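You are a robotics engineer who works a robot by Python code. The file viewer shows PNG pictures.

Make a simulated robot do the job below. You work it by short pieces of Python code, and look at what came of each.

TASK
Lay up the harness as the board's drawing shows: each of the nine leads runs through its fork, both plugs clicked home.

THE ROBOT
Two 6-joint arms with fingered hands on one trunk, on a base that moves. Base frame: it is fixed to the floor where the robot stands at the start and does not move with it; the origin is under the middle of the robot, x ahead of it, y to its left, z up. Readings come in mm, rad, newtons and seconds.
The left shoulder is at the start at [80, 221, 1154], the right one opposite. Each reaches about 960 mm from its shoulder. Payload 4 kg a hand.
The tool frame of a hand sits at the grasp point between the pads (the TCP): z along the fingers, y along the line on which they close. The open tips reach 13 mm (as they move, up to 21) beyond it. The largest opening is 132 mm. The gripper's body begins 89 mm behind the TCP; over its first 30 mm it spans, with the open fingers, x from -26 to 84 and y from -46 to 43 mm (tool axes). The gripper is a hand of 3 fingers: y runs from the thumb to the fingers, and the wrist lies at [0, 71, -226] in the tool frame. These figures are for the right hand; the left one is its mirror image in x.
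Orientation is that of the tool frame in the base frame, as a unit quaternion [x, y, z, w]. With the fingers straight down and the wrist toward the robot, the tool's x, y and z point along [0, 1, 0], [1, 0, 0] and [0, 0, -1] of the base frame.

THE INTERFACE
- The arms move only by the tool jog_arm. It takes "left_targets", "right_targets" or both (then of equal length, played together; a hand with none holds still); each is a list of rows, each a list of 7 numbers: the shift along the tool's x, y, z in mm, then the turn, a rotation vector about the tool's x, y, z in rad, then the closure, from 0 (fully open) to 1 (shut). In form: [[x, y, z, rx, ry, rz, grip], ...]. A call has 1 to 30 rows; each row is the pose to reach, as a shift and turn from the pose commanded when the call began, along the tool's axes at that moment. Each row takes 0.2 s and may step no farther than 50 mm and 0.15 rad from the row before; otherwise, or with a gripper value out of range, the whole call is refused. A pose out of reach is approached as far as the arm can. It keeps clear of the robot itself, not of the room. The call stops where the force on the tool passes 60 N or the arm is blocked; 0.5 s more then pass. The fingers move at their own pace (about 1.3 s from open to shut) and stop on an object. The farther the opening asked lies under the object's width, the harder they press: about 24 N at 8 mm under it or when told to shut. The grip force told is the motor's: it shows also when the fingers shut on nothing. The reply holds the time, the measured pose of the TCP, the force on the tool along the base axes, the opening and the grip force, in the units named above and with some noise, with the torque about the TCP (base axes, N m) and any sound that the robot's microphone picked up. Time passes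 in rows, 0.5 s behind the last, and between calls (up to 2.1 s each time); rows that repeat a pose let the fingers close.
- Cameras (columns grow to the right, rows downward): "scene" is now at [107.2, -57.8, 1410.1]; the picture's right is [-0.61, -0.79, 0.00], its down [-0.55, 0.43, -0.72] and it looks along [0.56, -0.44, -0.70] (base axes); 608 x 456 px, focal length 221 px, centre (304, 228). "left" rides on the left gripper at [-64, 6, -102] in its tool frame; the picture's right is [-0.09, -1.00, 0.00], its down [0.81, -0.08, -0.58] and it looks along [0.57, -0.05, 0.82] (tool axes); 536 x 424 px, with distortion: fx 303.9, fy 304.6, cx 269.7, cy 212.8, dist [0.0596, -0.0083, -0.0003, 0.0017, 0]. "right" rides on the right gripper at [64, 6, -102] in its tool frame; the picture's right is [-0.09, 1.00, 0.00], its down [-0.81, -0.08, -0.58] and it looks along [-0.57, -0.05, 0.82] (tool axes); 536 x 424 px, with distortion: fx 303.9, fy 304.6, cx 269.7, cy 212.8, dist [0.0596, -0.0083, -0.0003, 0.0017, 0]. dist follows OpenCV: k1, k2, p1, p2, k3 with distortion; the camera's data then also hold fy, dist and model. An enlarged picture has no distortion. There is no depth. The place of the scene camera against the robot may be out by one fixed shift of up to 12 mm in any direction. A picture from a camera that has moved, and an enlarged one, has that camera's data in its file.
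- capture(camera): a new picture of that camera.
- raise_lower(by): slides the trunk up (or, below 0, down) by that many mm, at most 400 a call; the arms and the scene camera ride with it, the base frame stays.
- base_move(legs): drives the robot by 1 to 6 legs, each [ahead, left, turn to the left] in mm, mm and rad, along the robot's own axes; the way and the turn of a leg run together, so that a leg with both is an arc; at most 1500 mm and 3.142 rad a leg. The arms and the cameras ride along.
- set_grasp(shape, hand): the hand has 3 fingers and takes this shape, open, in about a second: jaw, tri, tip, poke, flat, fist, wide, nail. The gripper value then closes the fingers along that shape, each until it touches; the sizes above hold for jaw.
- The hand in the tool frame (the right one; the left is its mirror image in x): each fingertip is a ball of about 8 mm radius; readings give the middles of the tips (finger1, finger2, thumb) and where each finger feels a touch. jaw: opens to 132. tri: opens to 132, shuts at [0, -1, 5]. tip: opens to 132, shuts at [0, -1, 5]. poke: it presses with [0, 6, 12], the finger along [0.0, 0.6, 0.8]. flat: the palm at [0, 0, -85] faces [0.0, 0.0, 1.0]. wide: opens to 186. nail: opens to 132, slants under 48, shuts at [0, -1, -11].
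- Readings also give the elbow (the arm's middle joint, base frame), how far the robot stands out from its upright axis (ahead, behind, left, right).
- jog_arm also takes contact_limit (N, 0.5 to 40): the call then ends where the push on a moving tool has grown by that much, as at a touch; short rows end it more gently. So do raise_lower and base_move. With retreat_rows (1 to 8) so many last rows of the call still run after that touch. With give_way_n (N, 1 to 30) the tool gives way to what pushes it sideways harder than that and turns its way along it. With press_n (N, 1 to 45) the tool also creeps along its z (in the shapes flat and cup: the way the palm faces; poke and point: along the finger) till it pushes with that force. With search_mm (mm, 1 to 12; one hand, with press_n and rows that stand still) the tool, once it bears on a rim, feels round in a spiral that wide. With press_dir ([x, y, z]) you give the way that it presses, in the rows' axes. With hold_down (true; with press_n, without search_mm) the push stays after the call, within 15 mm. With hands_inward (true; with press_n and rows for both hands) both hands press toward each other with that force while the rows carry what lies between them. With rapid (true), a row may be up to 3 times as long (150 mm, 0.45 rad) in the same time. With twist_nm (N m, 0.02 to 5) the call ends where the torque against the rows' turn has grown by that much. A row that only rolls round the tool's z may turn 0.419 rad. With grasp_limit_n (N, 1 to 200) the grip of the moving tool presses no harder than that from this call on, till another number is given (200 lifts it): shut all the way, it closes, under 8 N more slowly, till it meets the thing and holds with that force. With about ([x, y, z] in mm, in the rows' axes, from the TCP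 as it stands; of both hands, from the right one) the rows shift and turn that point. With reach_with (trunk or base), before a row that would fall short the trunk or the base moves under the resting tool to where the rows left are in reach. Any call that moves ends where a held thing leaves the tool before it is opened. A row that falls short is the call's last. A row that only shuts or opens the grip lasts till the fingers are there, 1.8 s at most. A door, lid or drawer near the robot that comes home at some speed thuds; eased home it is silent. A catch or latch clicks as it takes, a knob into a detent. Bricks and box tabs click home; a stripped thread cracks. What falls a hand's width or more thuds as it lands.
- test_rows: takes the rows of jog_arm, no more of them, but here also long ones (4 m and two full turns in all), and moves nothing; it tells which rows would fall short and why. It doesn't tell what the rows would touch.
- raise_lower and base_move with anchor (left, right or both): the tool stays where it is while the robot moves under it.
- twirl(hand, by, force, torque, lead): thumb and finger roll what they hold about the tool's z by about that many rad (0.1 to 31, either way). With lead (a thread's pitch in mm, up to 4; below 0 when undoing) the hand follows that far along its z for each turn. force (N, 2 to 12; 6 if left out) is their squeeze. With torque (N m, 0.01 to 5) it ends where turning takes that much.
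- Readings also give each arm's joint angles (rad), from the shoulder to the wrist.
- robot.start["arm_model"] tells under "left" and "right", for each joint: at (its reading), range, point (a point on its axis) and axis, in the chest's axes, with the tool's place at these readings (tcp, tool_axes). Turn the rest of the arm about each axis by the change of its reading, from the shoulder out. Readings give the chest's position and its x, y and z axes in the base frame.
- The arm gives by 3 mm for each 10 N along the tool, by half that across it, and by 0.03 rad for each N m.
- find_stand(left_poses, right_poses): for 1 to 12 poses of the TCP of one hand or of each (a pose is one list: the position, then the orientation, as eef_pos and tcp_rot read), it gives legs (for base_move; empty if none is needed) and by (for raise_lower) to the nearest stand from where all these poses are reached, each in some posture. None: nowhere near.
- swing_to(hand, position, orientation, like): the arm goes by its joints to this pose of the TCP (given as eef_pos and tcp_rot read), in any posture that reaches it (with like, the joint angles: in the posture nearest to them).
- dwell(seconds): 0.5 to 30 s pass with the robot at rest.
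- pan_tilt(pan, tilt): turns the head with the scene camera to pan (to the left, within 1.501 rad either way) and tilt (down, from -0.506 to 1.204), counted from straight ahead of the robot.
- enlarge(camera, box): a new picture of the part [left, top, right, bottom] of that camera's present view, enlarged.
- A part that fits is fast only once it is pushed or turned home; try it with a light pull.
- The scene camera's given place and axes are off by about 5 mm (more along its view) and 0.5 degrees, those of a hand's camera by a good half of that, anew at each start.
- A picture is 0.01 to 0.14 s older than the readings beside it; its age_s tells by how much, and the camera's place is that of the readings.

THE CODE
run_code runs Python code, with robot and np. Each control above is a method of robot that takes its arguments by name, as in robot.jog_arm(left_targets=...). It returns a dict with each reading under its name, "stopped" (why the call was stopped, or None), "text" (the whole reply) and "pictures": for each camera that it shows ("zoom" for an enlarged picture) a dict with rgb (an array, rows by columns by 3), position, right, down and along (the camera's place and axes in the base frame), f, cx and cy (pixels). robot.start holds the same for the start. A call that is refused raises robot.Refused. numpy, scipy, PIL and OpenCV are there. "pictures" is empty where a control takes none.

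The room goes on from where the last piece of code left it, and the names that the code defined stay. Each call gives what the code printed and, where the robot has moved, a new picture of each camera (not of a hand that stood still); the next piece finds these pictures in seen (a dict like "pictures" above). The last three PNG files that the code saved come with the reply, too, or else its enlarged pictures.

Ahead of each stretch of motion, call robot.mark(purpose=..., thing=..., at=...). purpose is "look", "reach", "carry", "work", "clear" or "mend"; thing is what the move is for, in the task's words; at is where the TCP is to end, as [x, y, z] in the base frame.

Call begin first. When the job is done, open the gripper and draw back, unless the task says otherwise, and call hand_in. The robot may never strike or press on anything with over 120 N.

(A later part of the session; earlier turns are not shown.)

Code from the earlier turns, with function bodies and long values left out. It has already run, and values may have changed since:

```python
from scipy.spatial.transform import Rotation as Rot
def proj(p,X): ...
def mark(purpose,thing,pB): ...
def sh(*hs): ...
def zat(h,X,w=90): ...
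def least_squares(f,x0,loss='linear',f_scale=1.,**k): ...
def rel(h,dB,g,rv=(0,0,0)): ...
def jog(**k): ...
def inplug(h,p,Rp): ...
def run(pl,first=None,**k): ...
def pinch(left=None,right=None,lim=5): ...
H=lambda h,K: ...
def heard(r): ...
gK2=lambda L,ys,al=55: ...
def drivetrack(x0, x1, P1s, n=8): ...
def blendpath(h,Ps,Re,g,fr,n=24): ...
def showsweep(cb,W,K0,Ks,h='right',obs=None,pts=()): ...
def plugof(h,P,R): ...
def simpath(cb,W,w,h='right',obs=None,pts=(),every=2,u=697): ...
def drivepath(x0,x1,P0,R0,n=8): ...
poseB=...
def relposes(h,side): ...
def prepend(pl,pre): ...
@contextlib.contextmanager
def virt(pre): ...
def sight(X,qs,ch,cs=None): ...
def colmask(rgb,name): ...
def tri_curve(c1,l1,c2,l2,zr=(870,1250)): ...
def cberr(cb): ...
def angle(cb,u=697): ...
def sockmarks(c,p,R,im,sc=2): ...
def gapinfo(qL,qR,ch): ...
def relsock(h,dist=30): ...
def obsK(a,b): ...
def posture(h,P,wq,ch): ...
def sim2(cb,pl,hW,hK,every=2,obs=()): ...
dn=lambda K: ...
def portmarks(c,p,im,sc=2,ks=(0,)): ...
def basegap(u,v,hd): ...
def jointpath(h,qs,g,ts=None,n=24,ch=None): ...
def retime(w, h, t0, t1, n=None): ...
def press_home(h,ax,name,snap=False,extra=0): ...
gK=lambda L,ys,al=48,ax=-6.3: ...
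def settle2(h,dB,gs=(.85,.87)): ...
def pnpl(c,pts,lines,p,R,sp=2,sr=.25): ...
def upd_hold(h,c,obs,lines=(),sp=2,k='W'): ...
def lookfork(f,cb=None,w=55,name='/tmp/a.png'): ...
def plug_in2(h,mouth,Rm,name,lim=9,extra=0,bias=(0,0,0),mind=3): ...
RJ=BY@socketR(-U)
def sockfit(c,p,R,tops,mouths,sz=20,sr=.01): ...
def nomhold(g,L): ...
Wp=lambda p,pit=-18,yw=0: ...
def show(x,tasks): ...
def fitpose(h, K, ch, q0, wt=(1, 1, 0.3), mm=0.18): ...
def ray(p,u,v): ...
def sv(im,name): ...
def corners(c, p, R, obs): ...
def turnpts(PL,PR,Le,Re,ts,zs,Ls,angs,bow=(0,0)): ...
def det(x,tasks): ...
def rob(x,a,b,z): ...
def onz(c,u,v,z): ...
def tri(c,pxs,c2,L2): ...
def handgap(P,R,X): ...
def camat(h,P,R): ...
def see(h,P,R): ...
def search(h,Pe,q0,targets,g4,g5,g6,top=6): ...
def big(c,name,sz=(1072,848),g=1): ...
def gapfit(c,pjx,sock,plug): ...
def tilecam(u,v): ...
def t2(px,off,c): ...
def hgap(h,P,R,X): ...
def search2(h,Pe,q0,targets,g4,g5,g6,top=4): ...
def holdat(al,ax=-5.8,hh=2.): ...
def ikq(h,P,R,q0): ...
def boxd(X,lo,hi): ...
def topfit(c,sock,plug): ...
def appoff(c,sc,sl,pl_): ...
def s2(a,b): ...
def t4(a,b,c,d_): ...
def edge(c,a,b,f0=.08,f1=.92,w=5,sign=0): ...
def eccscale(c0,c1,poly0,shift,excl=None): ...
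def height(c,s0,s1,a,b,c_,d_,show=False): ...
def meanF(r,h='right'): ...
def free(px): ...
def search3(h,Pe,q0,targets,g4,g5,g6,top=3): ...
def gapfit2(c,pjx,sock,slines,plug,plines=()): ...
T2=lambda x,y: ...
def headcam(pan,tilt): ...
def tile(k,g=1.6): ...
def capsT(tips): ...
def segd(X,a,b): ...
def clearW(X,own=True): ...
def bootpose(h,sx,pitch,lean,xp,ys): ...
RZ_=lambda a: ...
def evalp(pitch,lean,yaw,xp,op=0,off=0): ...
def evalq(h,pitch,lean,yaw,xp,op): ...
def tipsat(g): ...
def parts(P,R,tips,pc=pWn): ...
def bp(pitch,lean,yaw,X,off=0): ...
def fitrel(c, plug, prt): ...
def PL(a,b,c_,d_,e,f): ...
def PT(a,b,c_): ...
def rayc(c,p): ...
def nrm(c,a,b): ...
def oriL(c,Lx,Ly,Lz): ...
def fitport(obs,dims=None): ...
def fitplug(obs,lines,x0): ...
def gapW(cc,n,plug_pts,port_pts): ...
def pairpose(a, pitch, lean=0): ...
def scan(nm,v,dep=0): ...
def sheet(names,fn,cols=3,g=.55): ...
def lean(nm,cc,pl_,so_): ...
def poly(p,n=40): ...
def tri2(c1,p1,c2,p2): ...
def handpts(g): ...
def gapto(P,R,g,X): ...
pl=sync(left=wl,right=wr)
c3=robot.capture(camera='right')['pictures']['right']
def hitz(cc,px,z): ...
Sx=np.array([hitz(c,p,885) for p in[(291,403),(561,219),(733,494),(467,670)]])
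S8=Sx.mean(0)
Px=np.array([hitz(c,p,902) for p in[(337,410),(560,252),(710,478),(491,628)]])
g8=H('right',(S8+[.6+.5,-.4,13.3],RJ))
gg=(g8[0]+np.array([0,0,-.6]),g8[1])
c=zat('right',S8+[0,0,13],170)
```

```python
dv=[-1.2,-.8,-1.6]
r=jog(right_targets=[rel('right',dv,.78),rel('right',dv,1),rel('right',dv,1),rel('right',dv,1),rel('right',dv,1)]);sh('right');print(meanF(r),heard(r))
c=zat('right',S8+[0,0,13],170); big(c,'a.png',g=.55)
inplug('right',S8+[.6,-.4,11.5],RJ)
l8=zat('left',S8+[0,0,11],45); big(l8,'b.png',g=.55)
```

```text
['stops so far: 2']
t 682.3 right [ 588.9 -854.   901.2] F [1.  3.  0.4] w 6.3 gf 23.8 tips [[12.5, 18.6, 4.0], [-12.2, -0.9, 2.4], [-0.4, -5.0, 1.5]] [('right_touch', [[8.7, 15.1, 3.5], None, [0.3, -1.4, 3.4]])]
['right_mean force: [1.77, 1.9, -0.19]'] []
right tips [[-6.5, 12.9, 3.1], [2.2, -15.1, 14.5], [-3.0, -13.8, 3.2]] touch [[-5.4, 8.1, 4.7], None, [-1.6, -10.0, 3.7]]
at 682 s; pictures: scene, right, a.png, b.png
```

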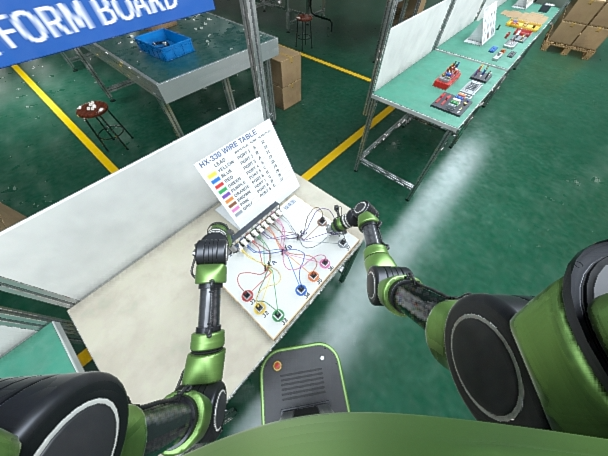

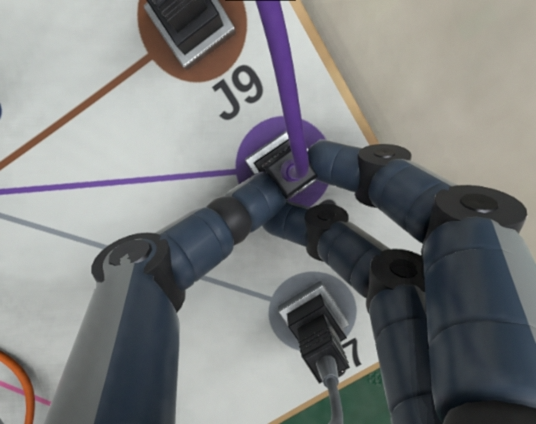

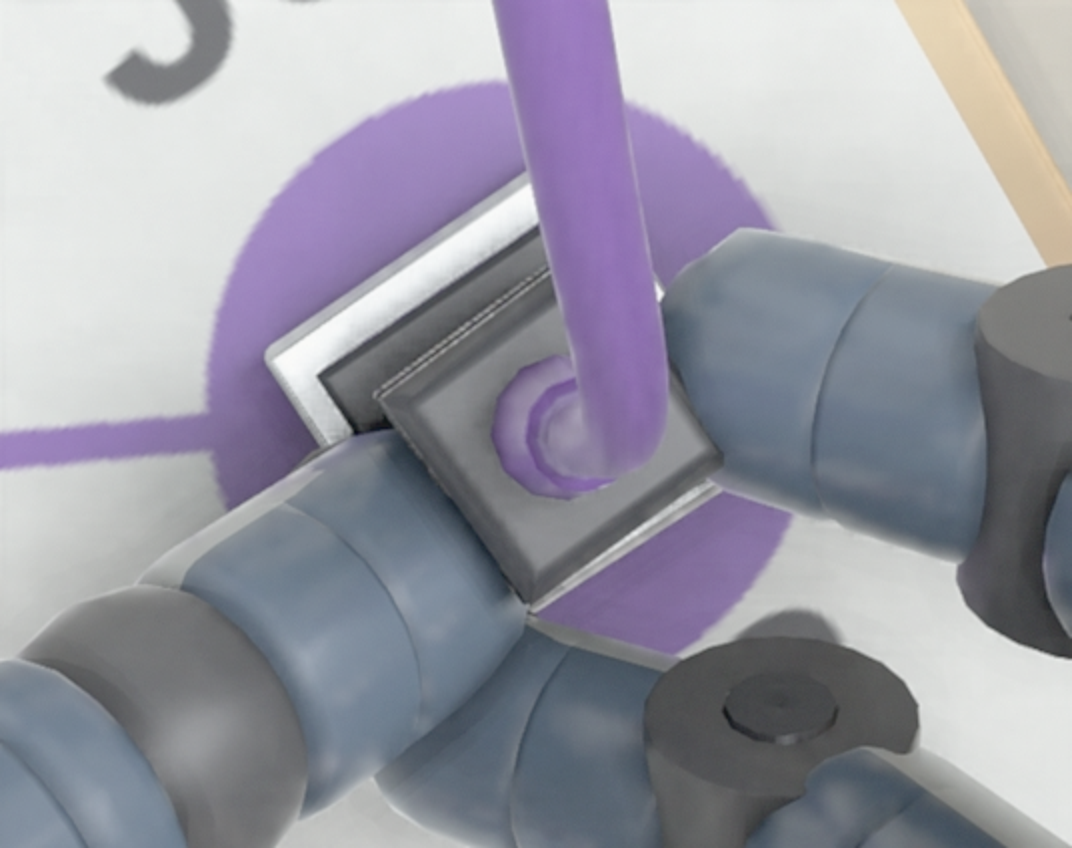

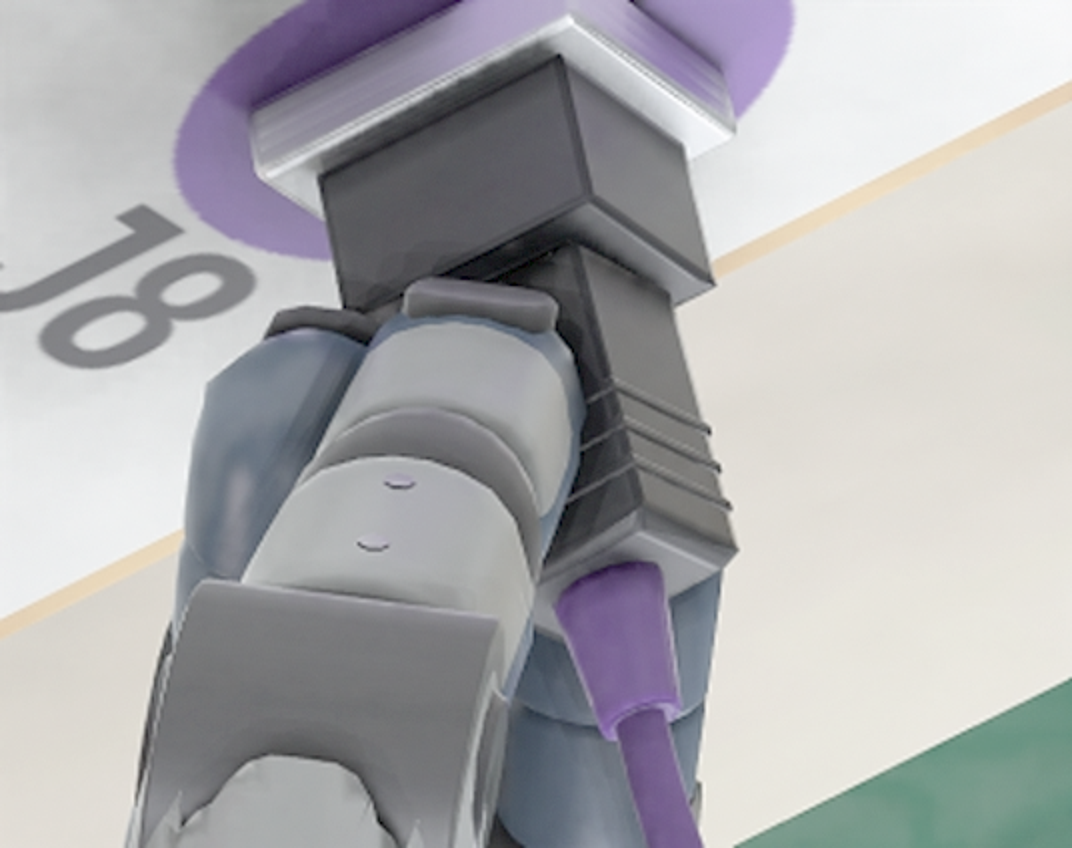

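```python
c8b=c;l8a=l8
k0=Sx[0]-S8
print('boot base now',(hitz(c,(563,426),907.3)-(hitz(c,(319,374),885)-k0)).round(2))
mark('work','purple lead, black plug in J8',poseB('right')[0]+[.4,1,3])
rows=[rel('right',v,1) for v in([.4,1,.8],[.5,1.2,2],[.5,1.2,3],[.5,1.2,3],[.5,1.2,3],[.5,1.2,3])]
r=jog(right_targets=rows);sh('right');print(meanF(r),heard(r))
c=zat('right',S8+[0,0,13],170); big(c,'a.png',g=.55)
l8=zat('left',S8+[0,0,11],45); big(l8,'b.png',g=.55)
```

```text
boot base now [ 0.41 -1.43 22.3 ]
['stops so far: 2']
t 683.6 right [ 589.  -854.2  903. ] F [ 0.5  1.2 -6.2] w 6.2 gf 24.3 tips [[12.5, 18.6, 4.0], [-12.2, -0.9, 2.4], [-0.4, -5.0, 1.5]] [('right_touch', [[9.1, 14.8, 3.4], None, [-0.7, -1.3, 2.9]])]
['right_mean force: [0.86, 1.23, -5.9]'] []
at 684 s; pictures: scene, a.png, b.png
```

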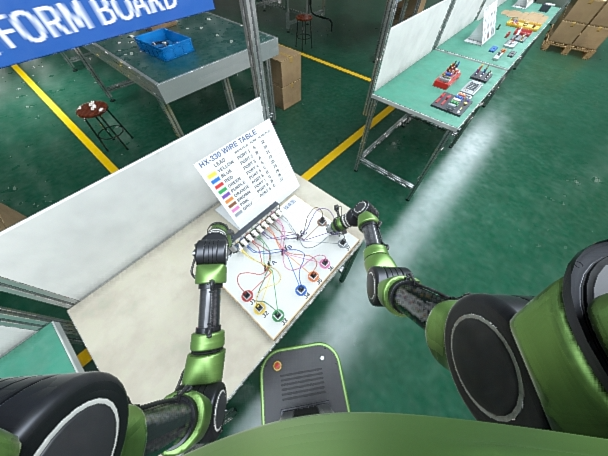

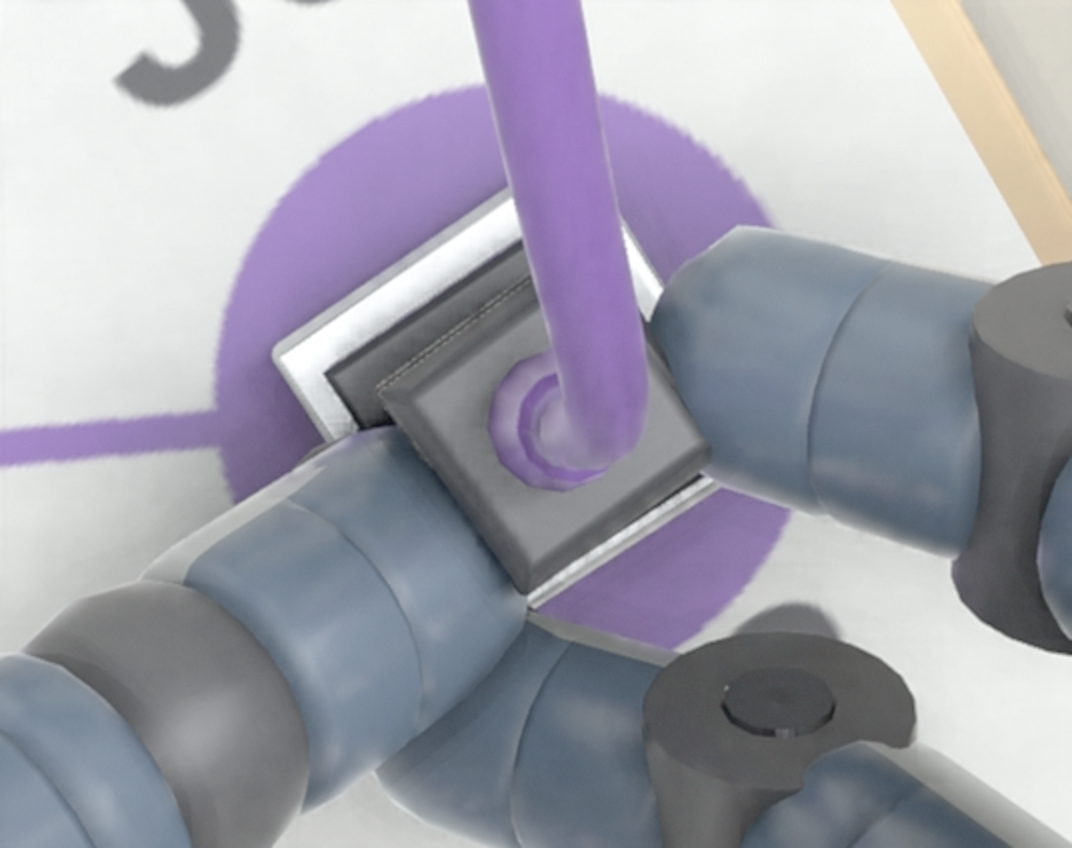

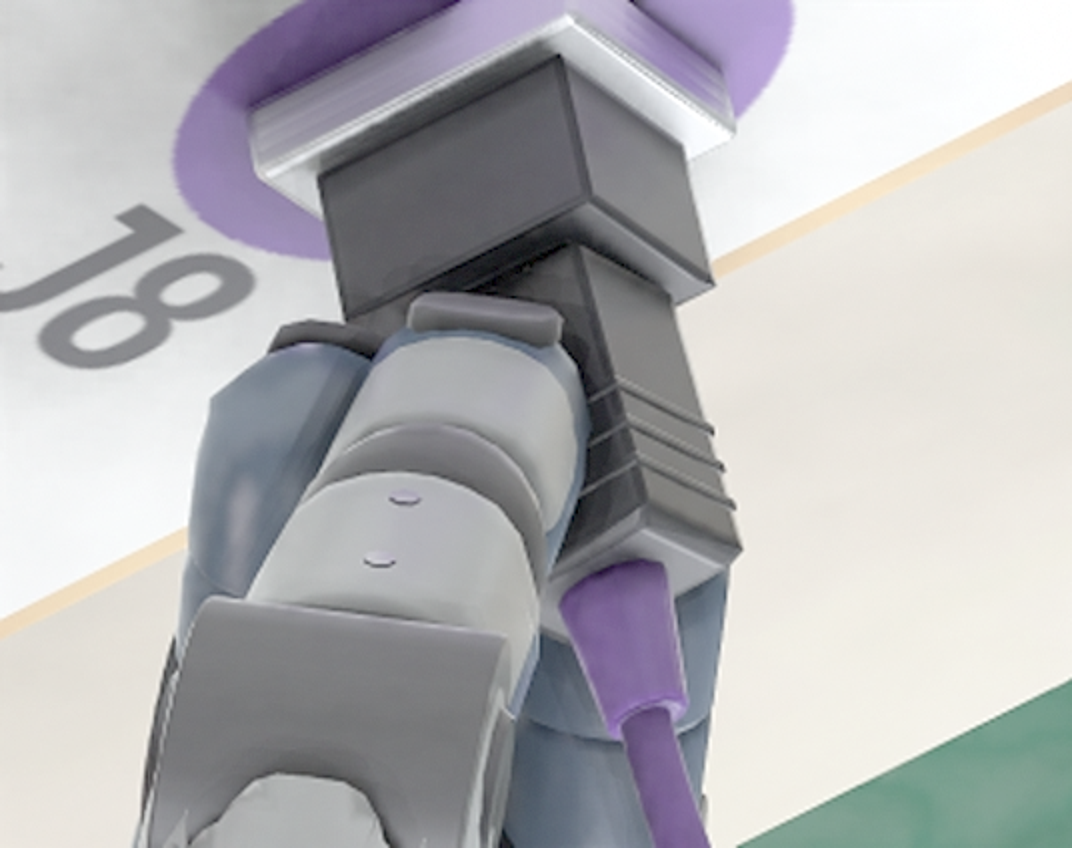

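```python
c8c=c;l8b=l8
rows=[rel('right',v,1) for v in([0,.7,0],[0,1.4,0],[0,1.8,0],[0,1.8,0],[0,1.8,0],[0,1.8,0])]
r=jog(right_targets=rows);sh('right');print(meanF(r),heard(r))
c=zat('right',S8+[0,0,13],170); big(c,'a.png',g=.55)
l8=zat('left',S8+[0,0,11],45); big(l8,'b.png',g=.55)
```

```text
['stops so far: 2']
t 684.9 right [ 590.5 -853.4  904.2] F [ 0.4 -1.7 -3.9] w 5.2 gf 24.0 tips [[12.7, 18.8, 5.2], [-12.2, -0.9, 2.4], [-0.4, -5.0, 1.5]] [('right_touch', [[9.0, 14.6, 3.1], None, [-1.0, -0.4, 3.2]])]
['right_mean force: [0.11, -1.27, -3.56]'] []
at 685 s; pictures: scene, a.png, b.png
```

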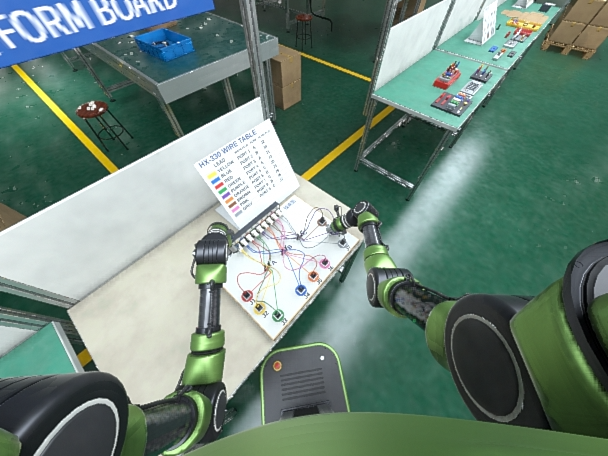

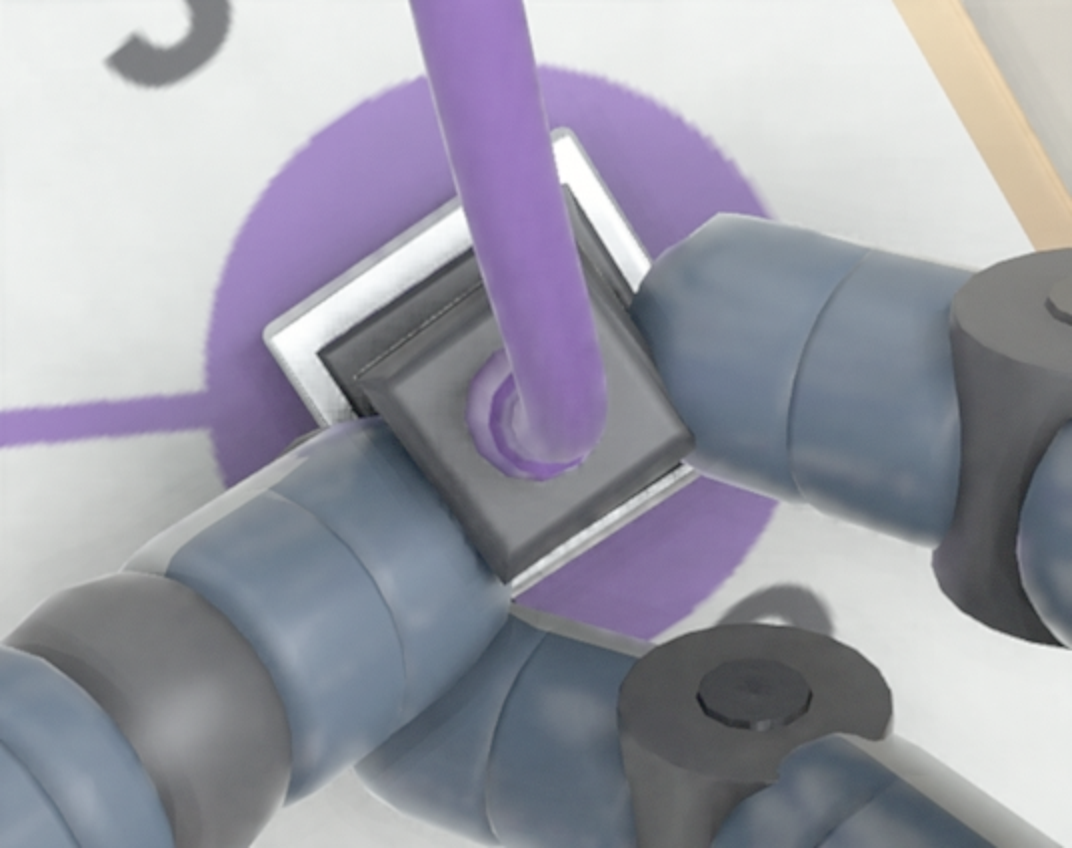

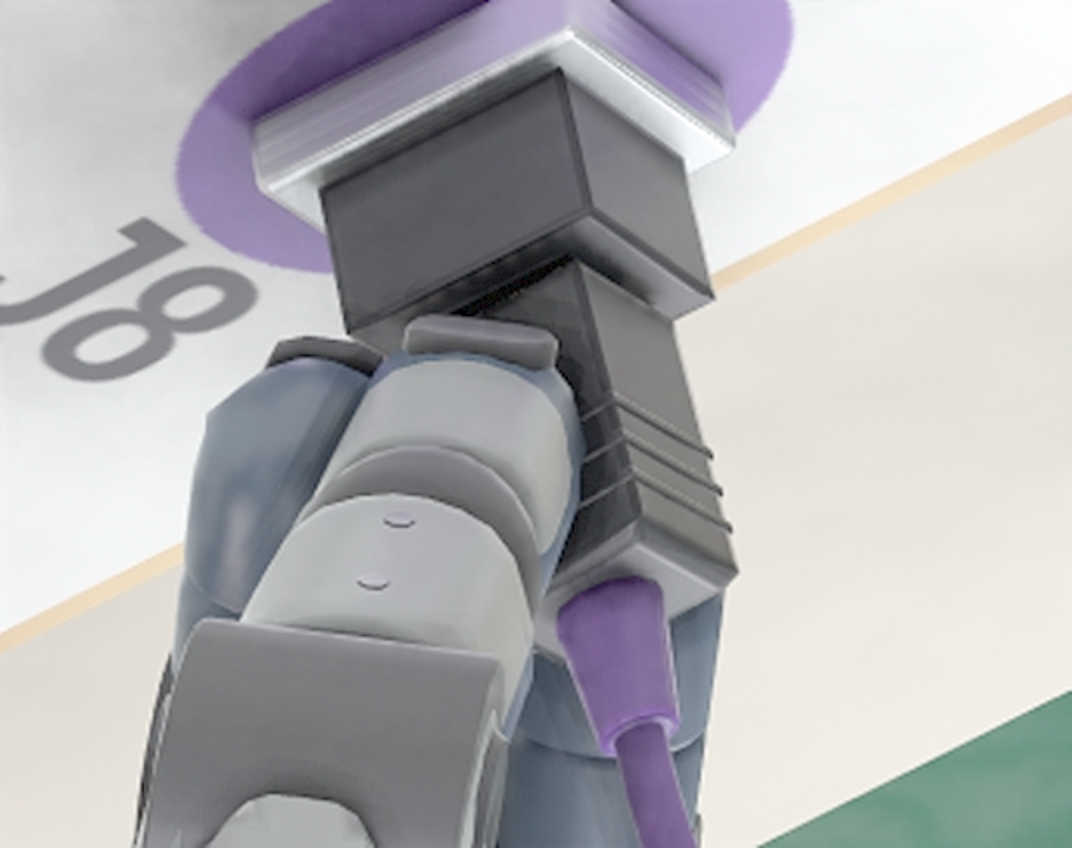

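```python
c8d=c;l8c=l8
rows=[rel('right',v,1) for v in([0,-.3,.8],[0,-.6,1.5],[0,-.6,1.5],[0,-.6,1.5],[0,-.6,1.5])]
r=jog(right_targets=rows);sh('right');print(meanF(r),heard(r))
c=zat('right',S8+[0,0,13],170); big(c,'a.png',g=.55)
l8=zat('left',S8+[0,0,11],45); big(l8,'b.png',g=.55)
```

```text
['stops so far: 2']
t 686.0 right [ 590.1 -853.2  904.7] F [ 1.2 -1.5 -5.3] w 4.8 gf 24.2 tips [[12.7, 18.8, 5.2], [-12.2, -0.9, 2.4], [-0.4, -5.0, 1.5]] [('right_touch', [[8.7, 15.2, 4.0], None, [-1.2, -0.9, 2.7]])]
['right_mean force: [-0.02, -1.47, -4.84]'] []
at 686 s; pictures: scene, a.png, b.png
```

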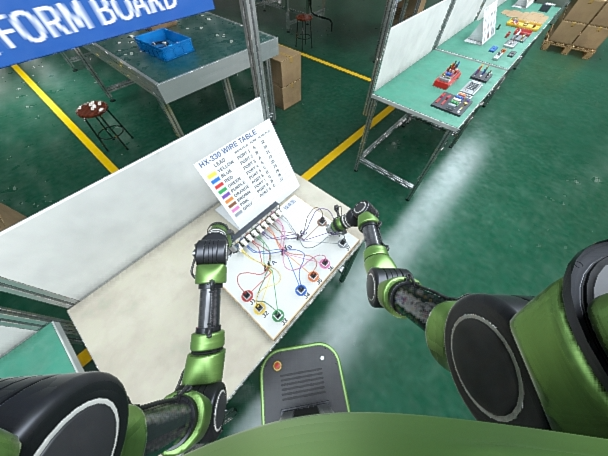

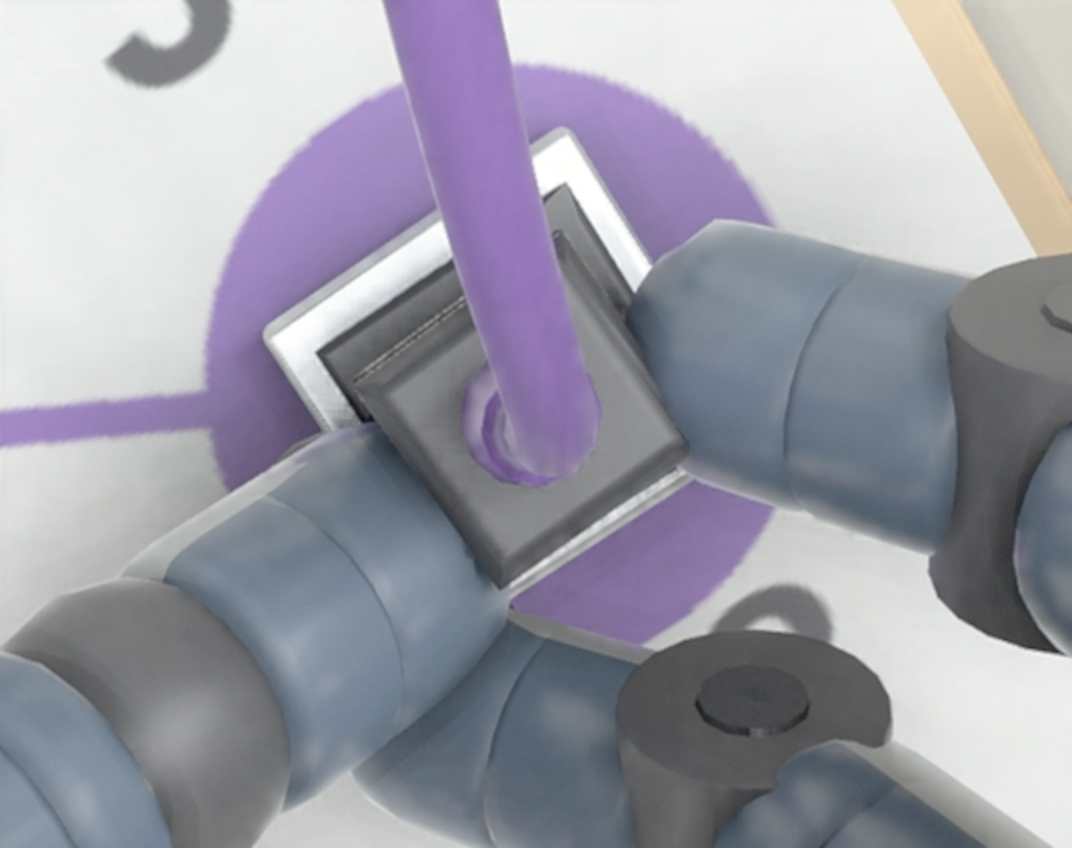

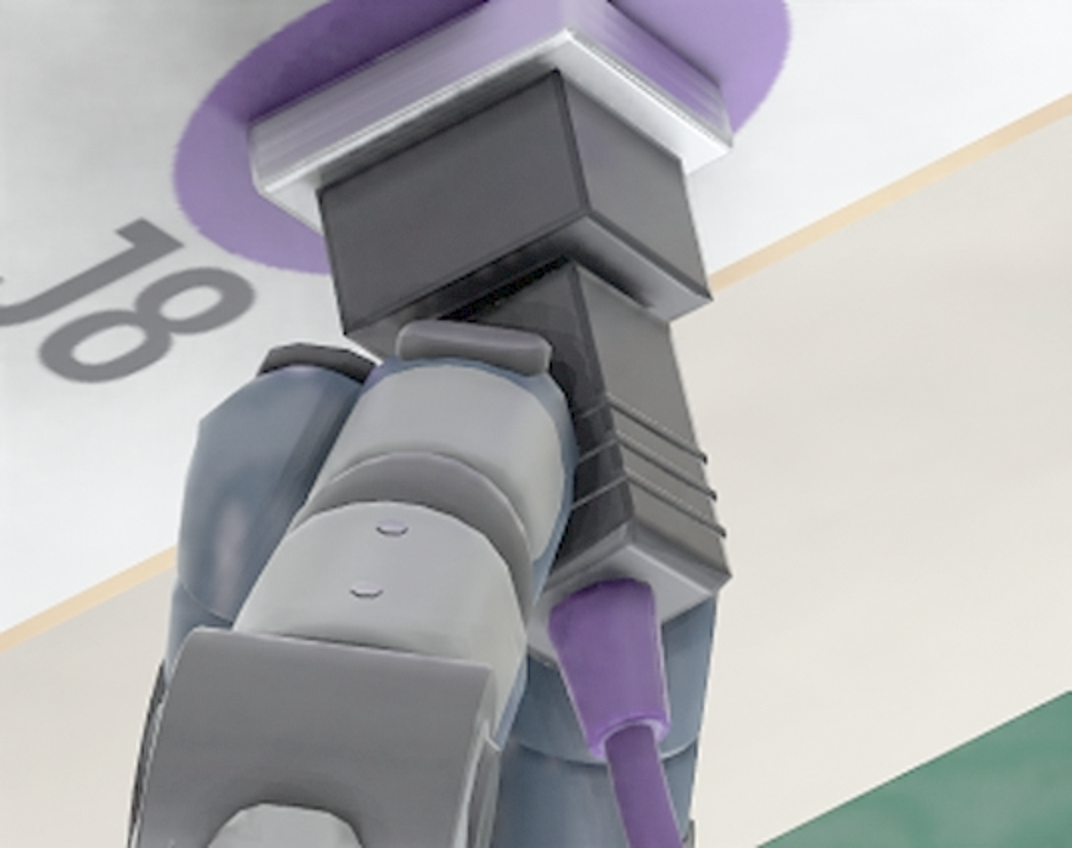

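```python
c8e=c;l8d=l8
data=[('grip',c8b,(563,426),(319,374),l8a,(587,200),(714,284),(571,243),(739,549)),
      ('5.9N',c8c,(557,420),(326,373),l8b,(587,200),(714,284),(571,243),(743,550)),
      ('3.6N',c8d,(537,411),(317,353),l8c,(590,213),(716,298),(570,260),(738,572)),
      ('4.8N',c8e,(530,417),(317,353),l8d,(586,213),(712,298),(566,262),(732,576))]
for nm,ct,bb,sc_,cl_,s1,s2,p1,p2 in data:
    o=(hitz(ct,bb,907.3)-(hitz(ct,sc_,885)-k0))[:2];tl=o/27.
    A=S8+[10.3,10.3,0];B=S8+[10.3,-10.3,0]
    sh_=(np.array(s1)+np.array(s2))/2-(proj(cl_,A)+proj(cl_,B))
    def f(x):
        Rp=Rot.from_rotvec([-tl[1],tl[0],x[1]]).as_matrix();C=S8+[0,0,-5+x[0]]
        return np.r_[proj(cl_,C+Rp@[7.6,7.1,5])*2+sh_-p1,proj(cl_,C+Rp@[7.6,-7.1,25.6])*2+sh_-p2]
    s_=least_squares(f,[0,0]);print(nm,'top offset',o.round(2),'tilt deg',np.degrees(tl).round(1),'gap %.2f'%s_.x[0],s_.fun.round(1))
```

```text
grip top offset [ 0.41 -1.43] tilt deg [ 0.9 -3. ] gap 1.04 [ 1.9  3.  -0.8 -3.2]
5.9N top offset [ 1.   -1.21] tilt deg [ 2.1 -2.6] gap 1.41 [ 3.5  4.   0.9 -4.8]
3.6N top offset [ 0.68 -0.07] tilt deg [ 1.4 -0.2] gap 1.98 [ 3.7  4.5  1.2 -5.4]
4.8N top offset [0.53 0.43] tilt deg [1.1 0.9] gap 2.25 [ 3.1  4.4 -0.3 -4.9]
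at 686 s; pictures: none, as the robot has not moved
```

```python
mark('mend','purple lead, black plug in J8',poseB('right')[0]+[0,-.6,5])
rows=[rel('right',v,1) for v in([0,-.5,1],[0,-.7,2.2],[0,-.7,3.4],[0,-.7,4],[0,-.7,4],[0,-.7,4])]
r=jog(right_targets=rows);sh('right');print(meanF(r),heard(r))
c=zat('right',S8+[0,0,13],170); big(c,'a.png',g=.55)
l8=zat('left',S8+[0,0,11],45); big(l8,'b.png',g=.55)
```

```text
['heard: pop', 'stops so far: 2']
t 687.8 right [ 589.3 -853.3  911.3] F [0.6 1.  0.4] w 3.2 gf 14.0 tips [[11.6, 18.3, 3.7], [-11.7, 0.3, 2.6], [-0.3, -6.5, 3.1]] [('right_touch', [[7.9, 14.4, 2.5], None, [0.7, 0.0, 4.0]])]
['right_mean force: [-0.08, 1.16, 0.25]'] ['heard: pop']
at 688 s; pictures: scene, right, a.png, b.png
```

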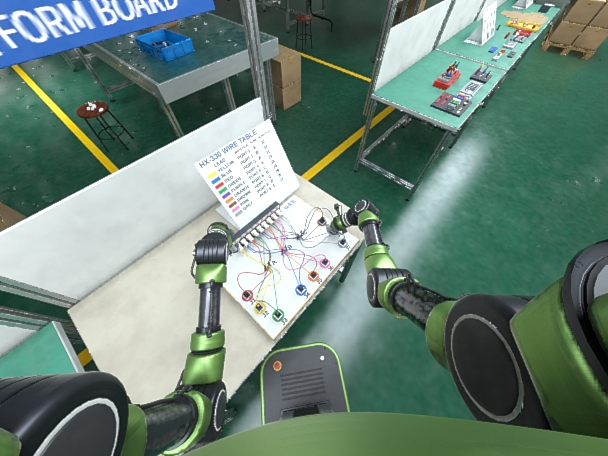

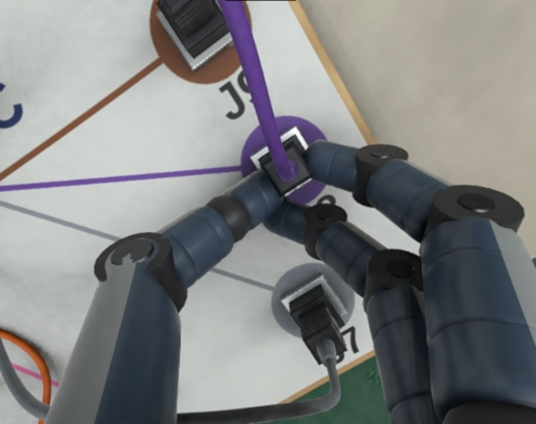

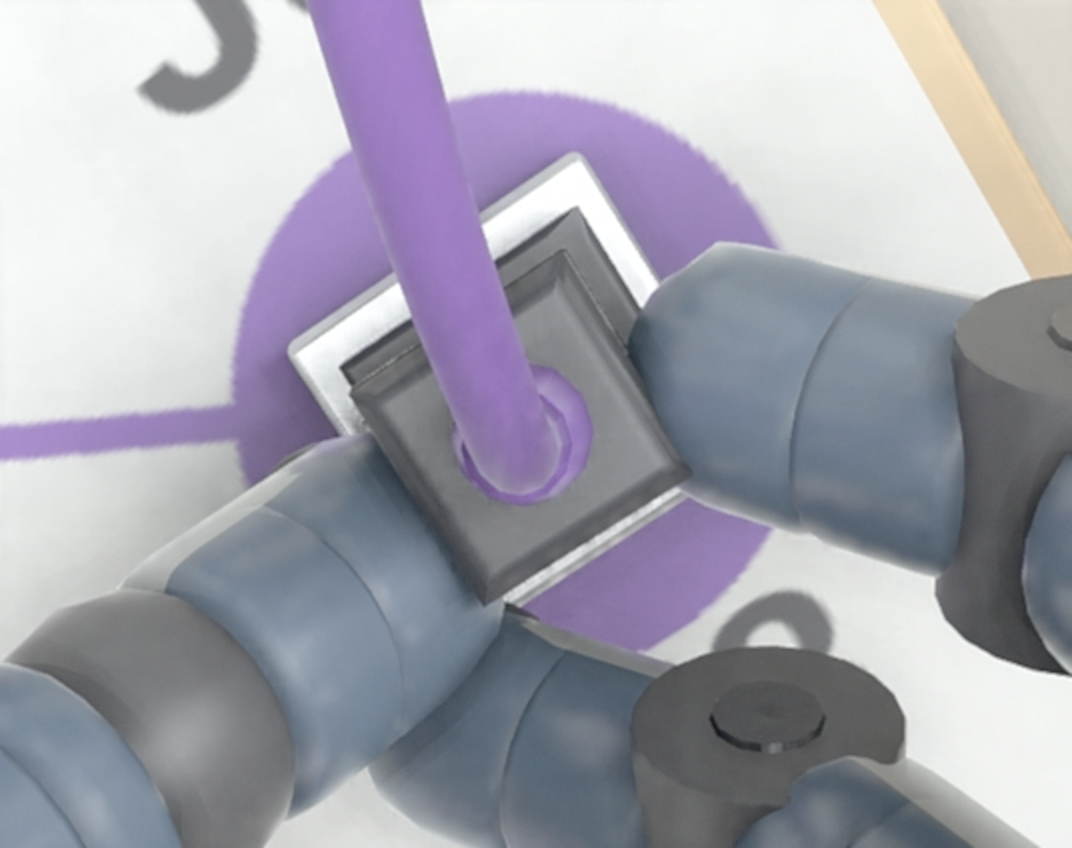

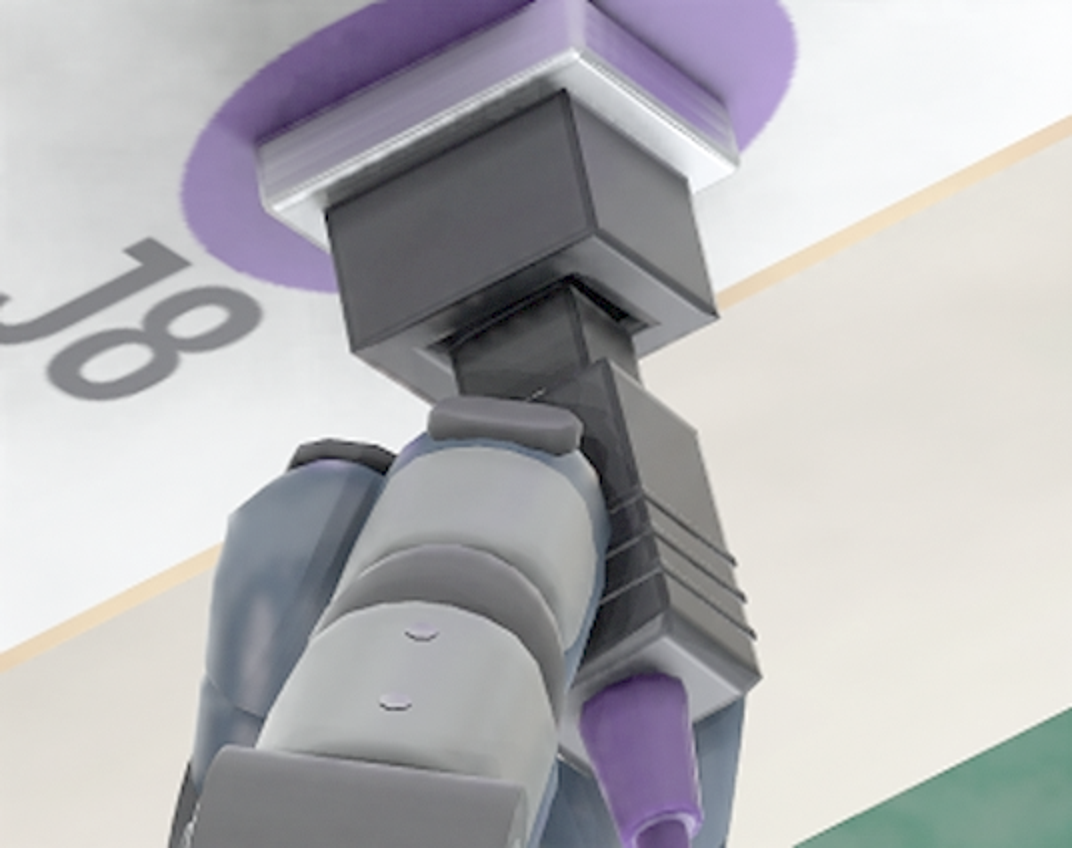

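```python
o=(hitz(c,(523,434),914.3)-(hitz(c,(340,367),885)-k0))[:2];print('top offset',o.round(2))
mark('work','purple lead, black plug in J8',poseB('right')[0]+[0,0,-9])
rows=[rel('right',v,1) for v in([0,0,-1.5],[0,0,-3.5],[0,0,-5.5],[0,0,-7],[0,0,-7],[0,0,-7])]
r=jog(right_targets=rows,contact_limit=22);sh('right');print(meanF(r),heard(r))
c=zat('right',S8+[0,0,13],170); big(c,'a.png',g=.55)
l8=zat('left',S8+[0,0,11],45); big(l8,'b.png',g=.55)
```

```text
top offset [1.56 1.79]
['stops so far: 2']
t 689.2 right [ 589.3 -853.1  906.2] F [-0.4  2.7  6.4] w 2.9 gf 23.8 tips [[11.6, 18.3, 3.7], [-11.9, -1.9, 1.6], [0.3, -4.8, 2.6]] [('right_touch', [[9.2, 14.3, 3.0], None, [0.1, -0.7, 2.6]])]
['right_mean force: [0.02, 3.19, 5.38]'] []
at 689 s; pictures: scene, right, a.png, b.png
```

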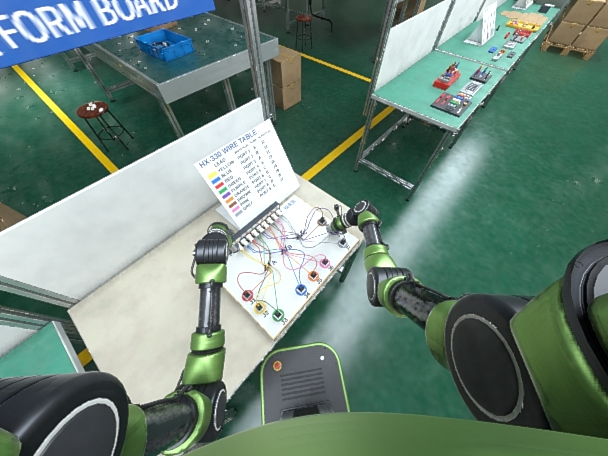

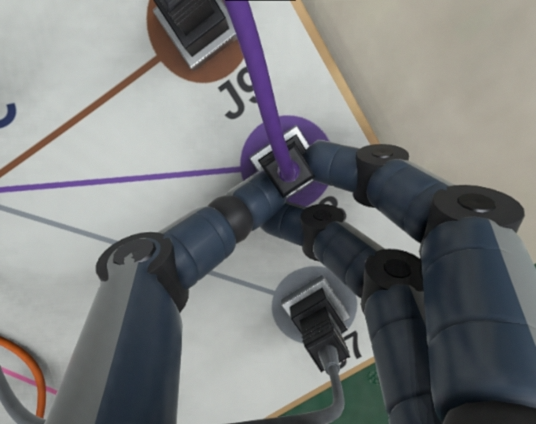

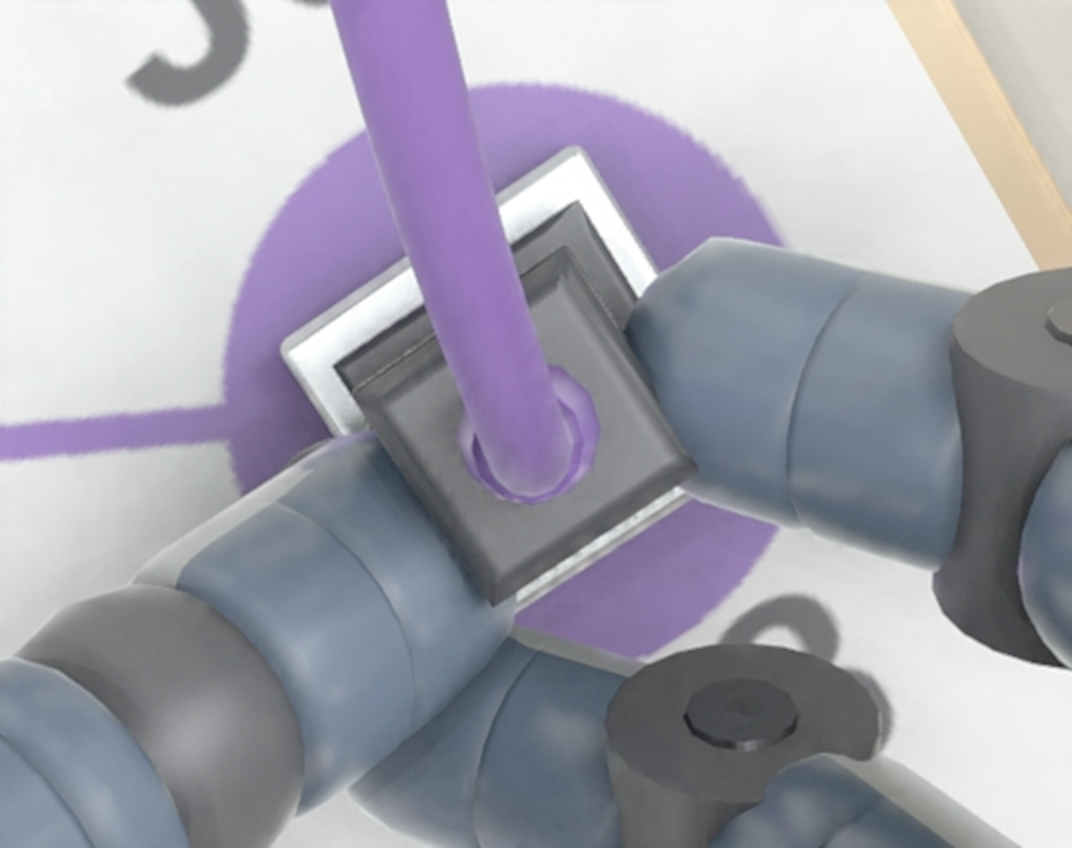

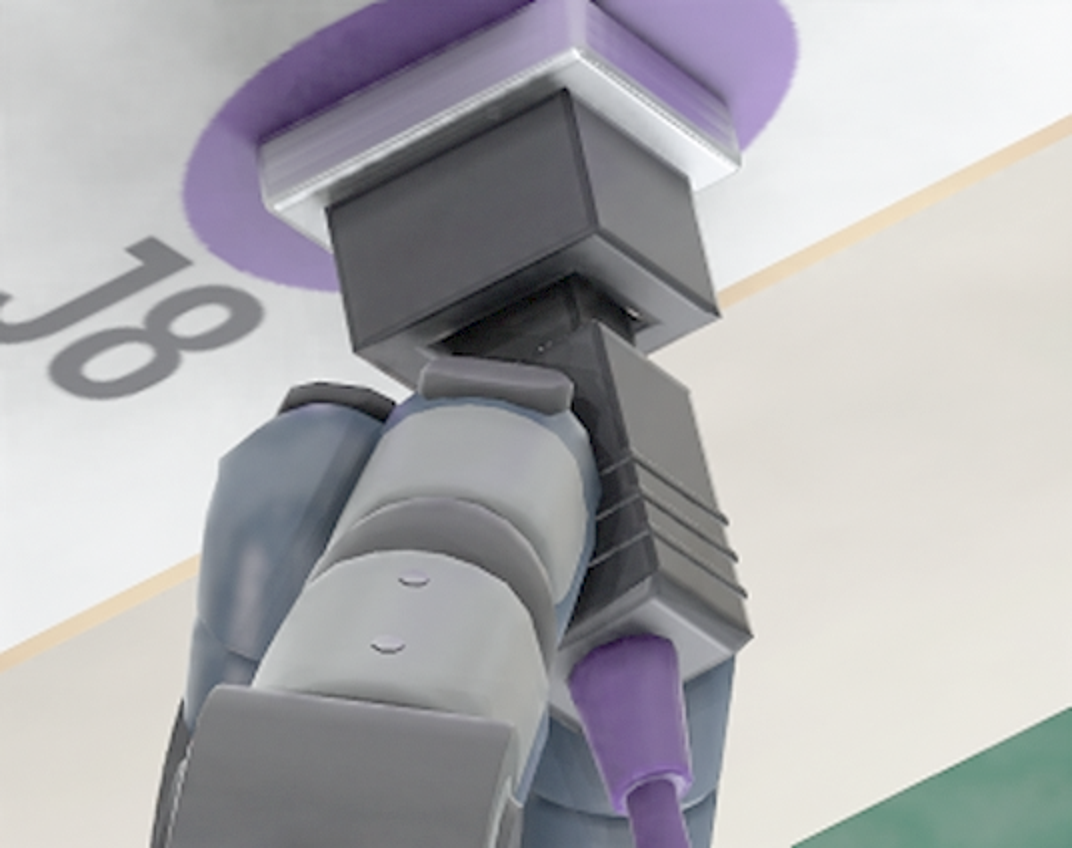

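```python
P0,R0=poseB('right');piv=P0+R0@np.array([4.6,6.8,2.8])
def rowrot(h,piv,rv,dv,g=1):
    P0,R0=poseB(h);Rr_=Rot.from_rotvec(rv).as_matrix();return rel(h,piv+Rr_@(P0-piv)-P0+np.array(dv,float),g,rv)
rows=[rowrot('right',piv,np.radians([a_,-b_,0]),[0,0,z_]) for a_,b_,z_ in((1.7,.5,-1),(3.2,1,-3),(3.2,1,-5),(3.2,1,-7),(3.2,1,-8.5),(3.2,1,-8.5),(3.2,1,-8.5),(3.2,1,-8.5))]
r=jog(right_targets=rows,contact_limit=18);sh('right');print(meanF(r),heard(r))
c=zat('right',S8+[0,0,13],170); big(c,'a.png',g=.55)
l8=zat('left',S8+[0,0,11],45); big(l8,'b.png',g=.55)
```

```text
['heard: snap', 'stops so far: 2']
t 691.0 right [ 587.7 -853.3  900.7] F [-2.8  2.  10.9] w 2.8 gf 23.7 tips [[11.6, 18.3, 3.7], [-11.9, -1.9, 1.6], [0.3, -4.8, 2.6]] [('right_touch', [[8.4, 13.6, 2.8], None, [0.1, -0.5, 3.2]])]
['right_mean force: [-2.33, 2.39, 10.26]'] ['heard: snap']
at 691 s; pictures: scene, right, a.png, b.png
```

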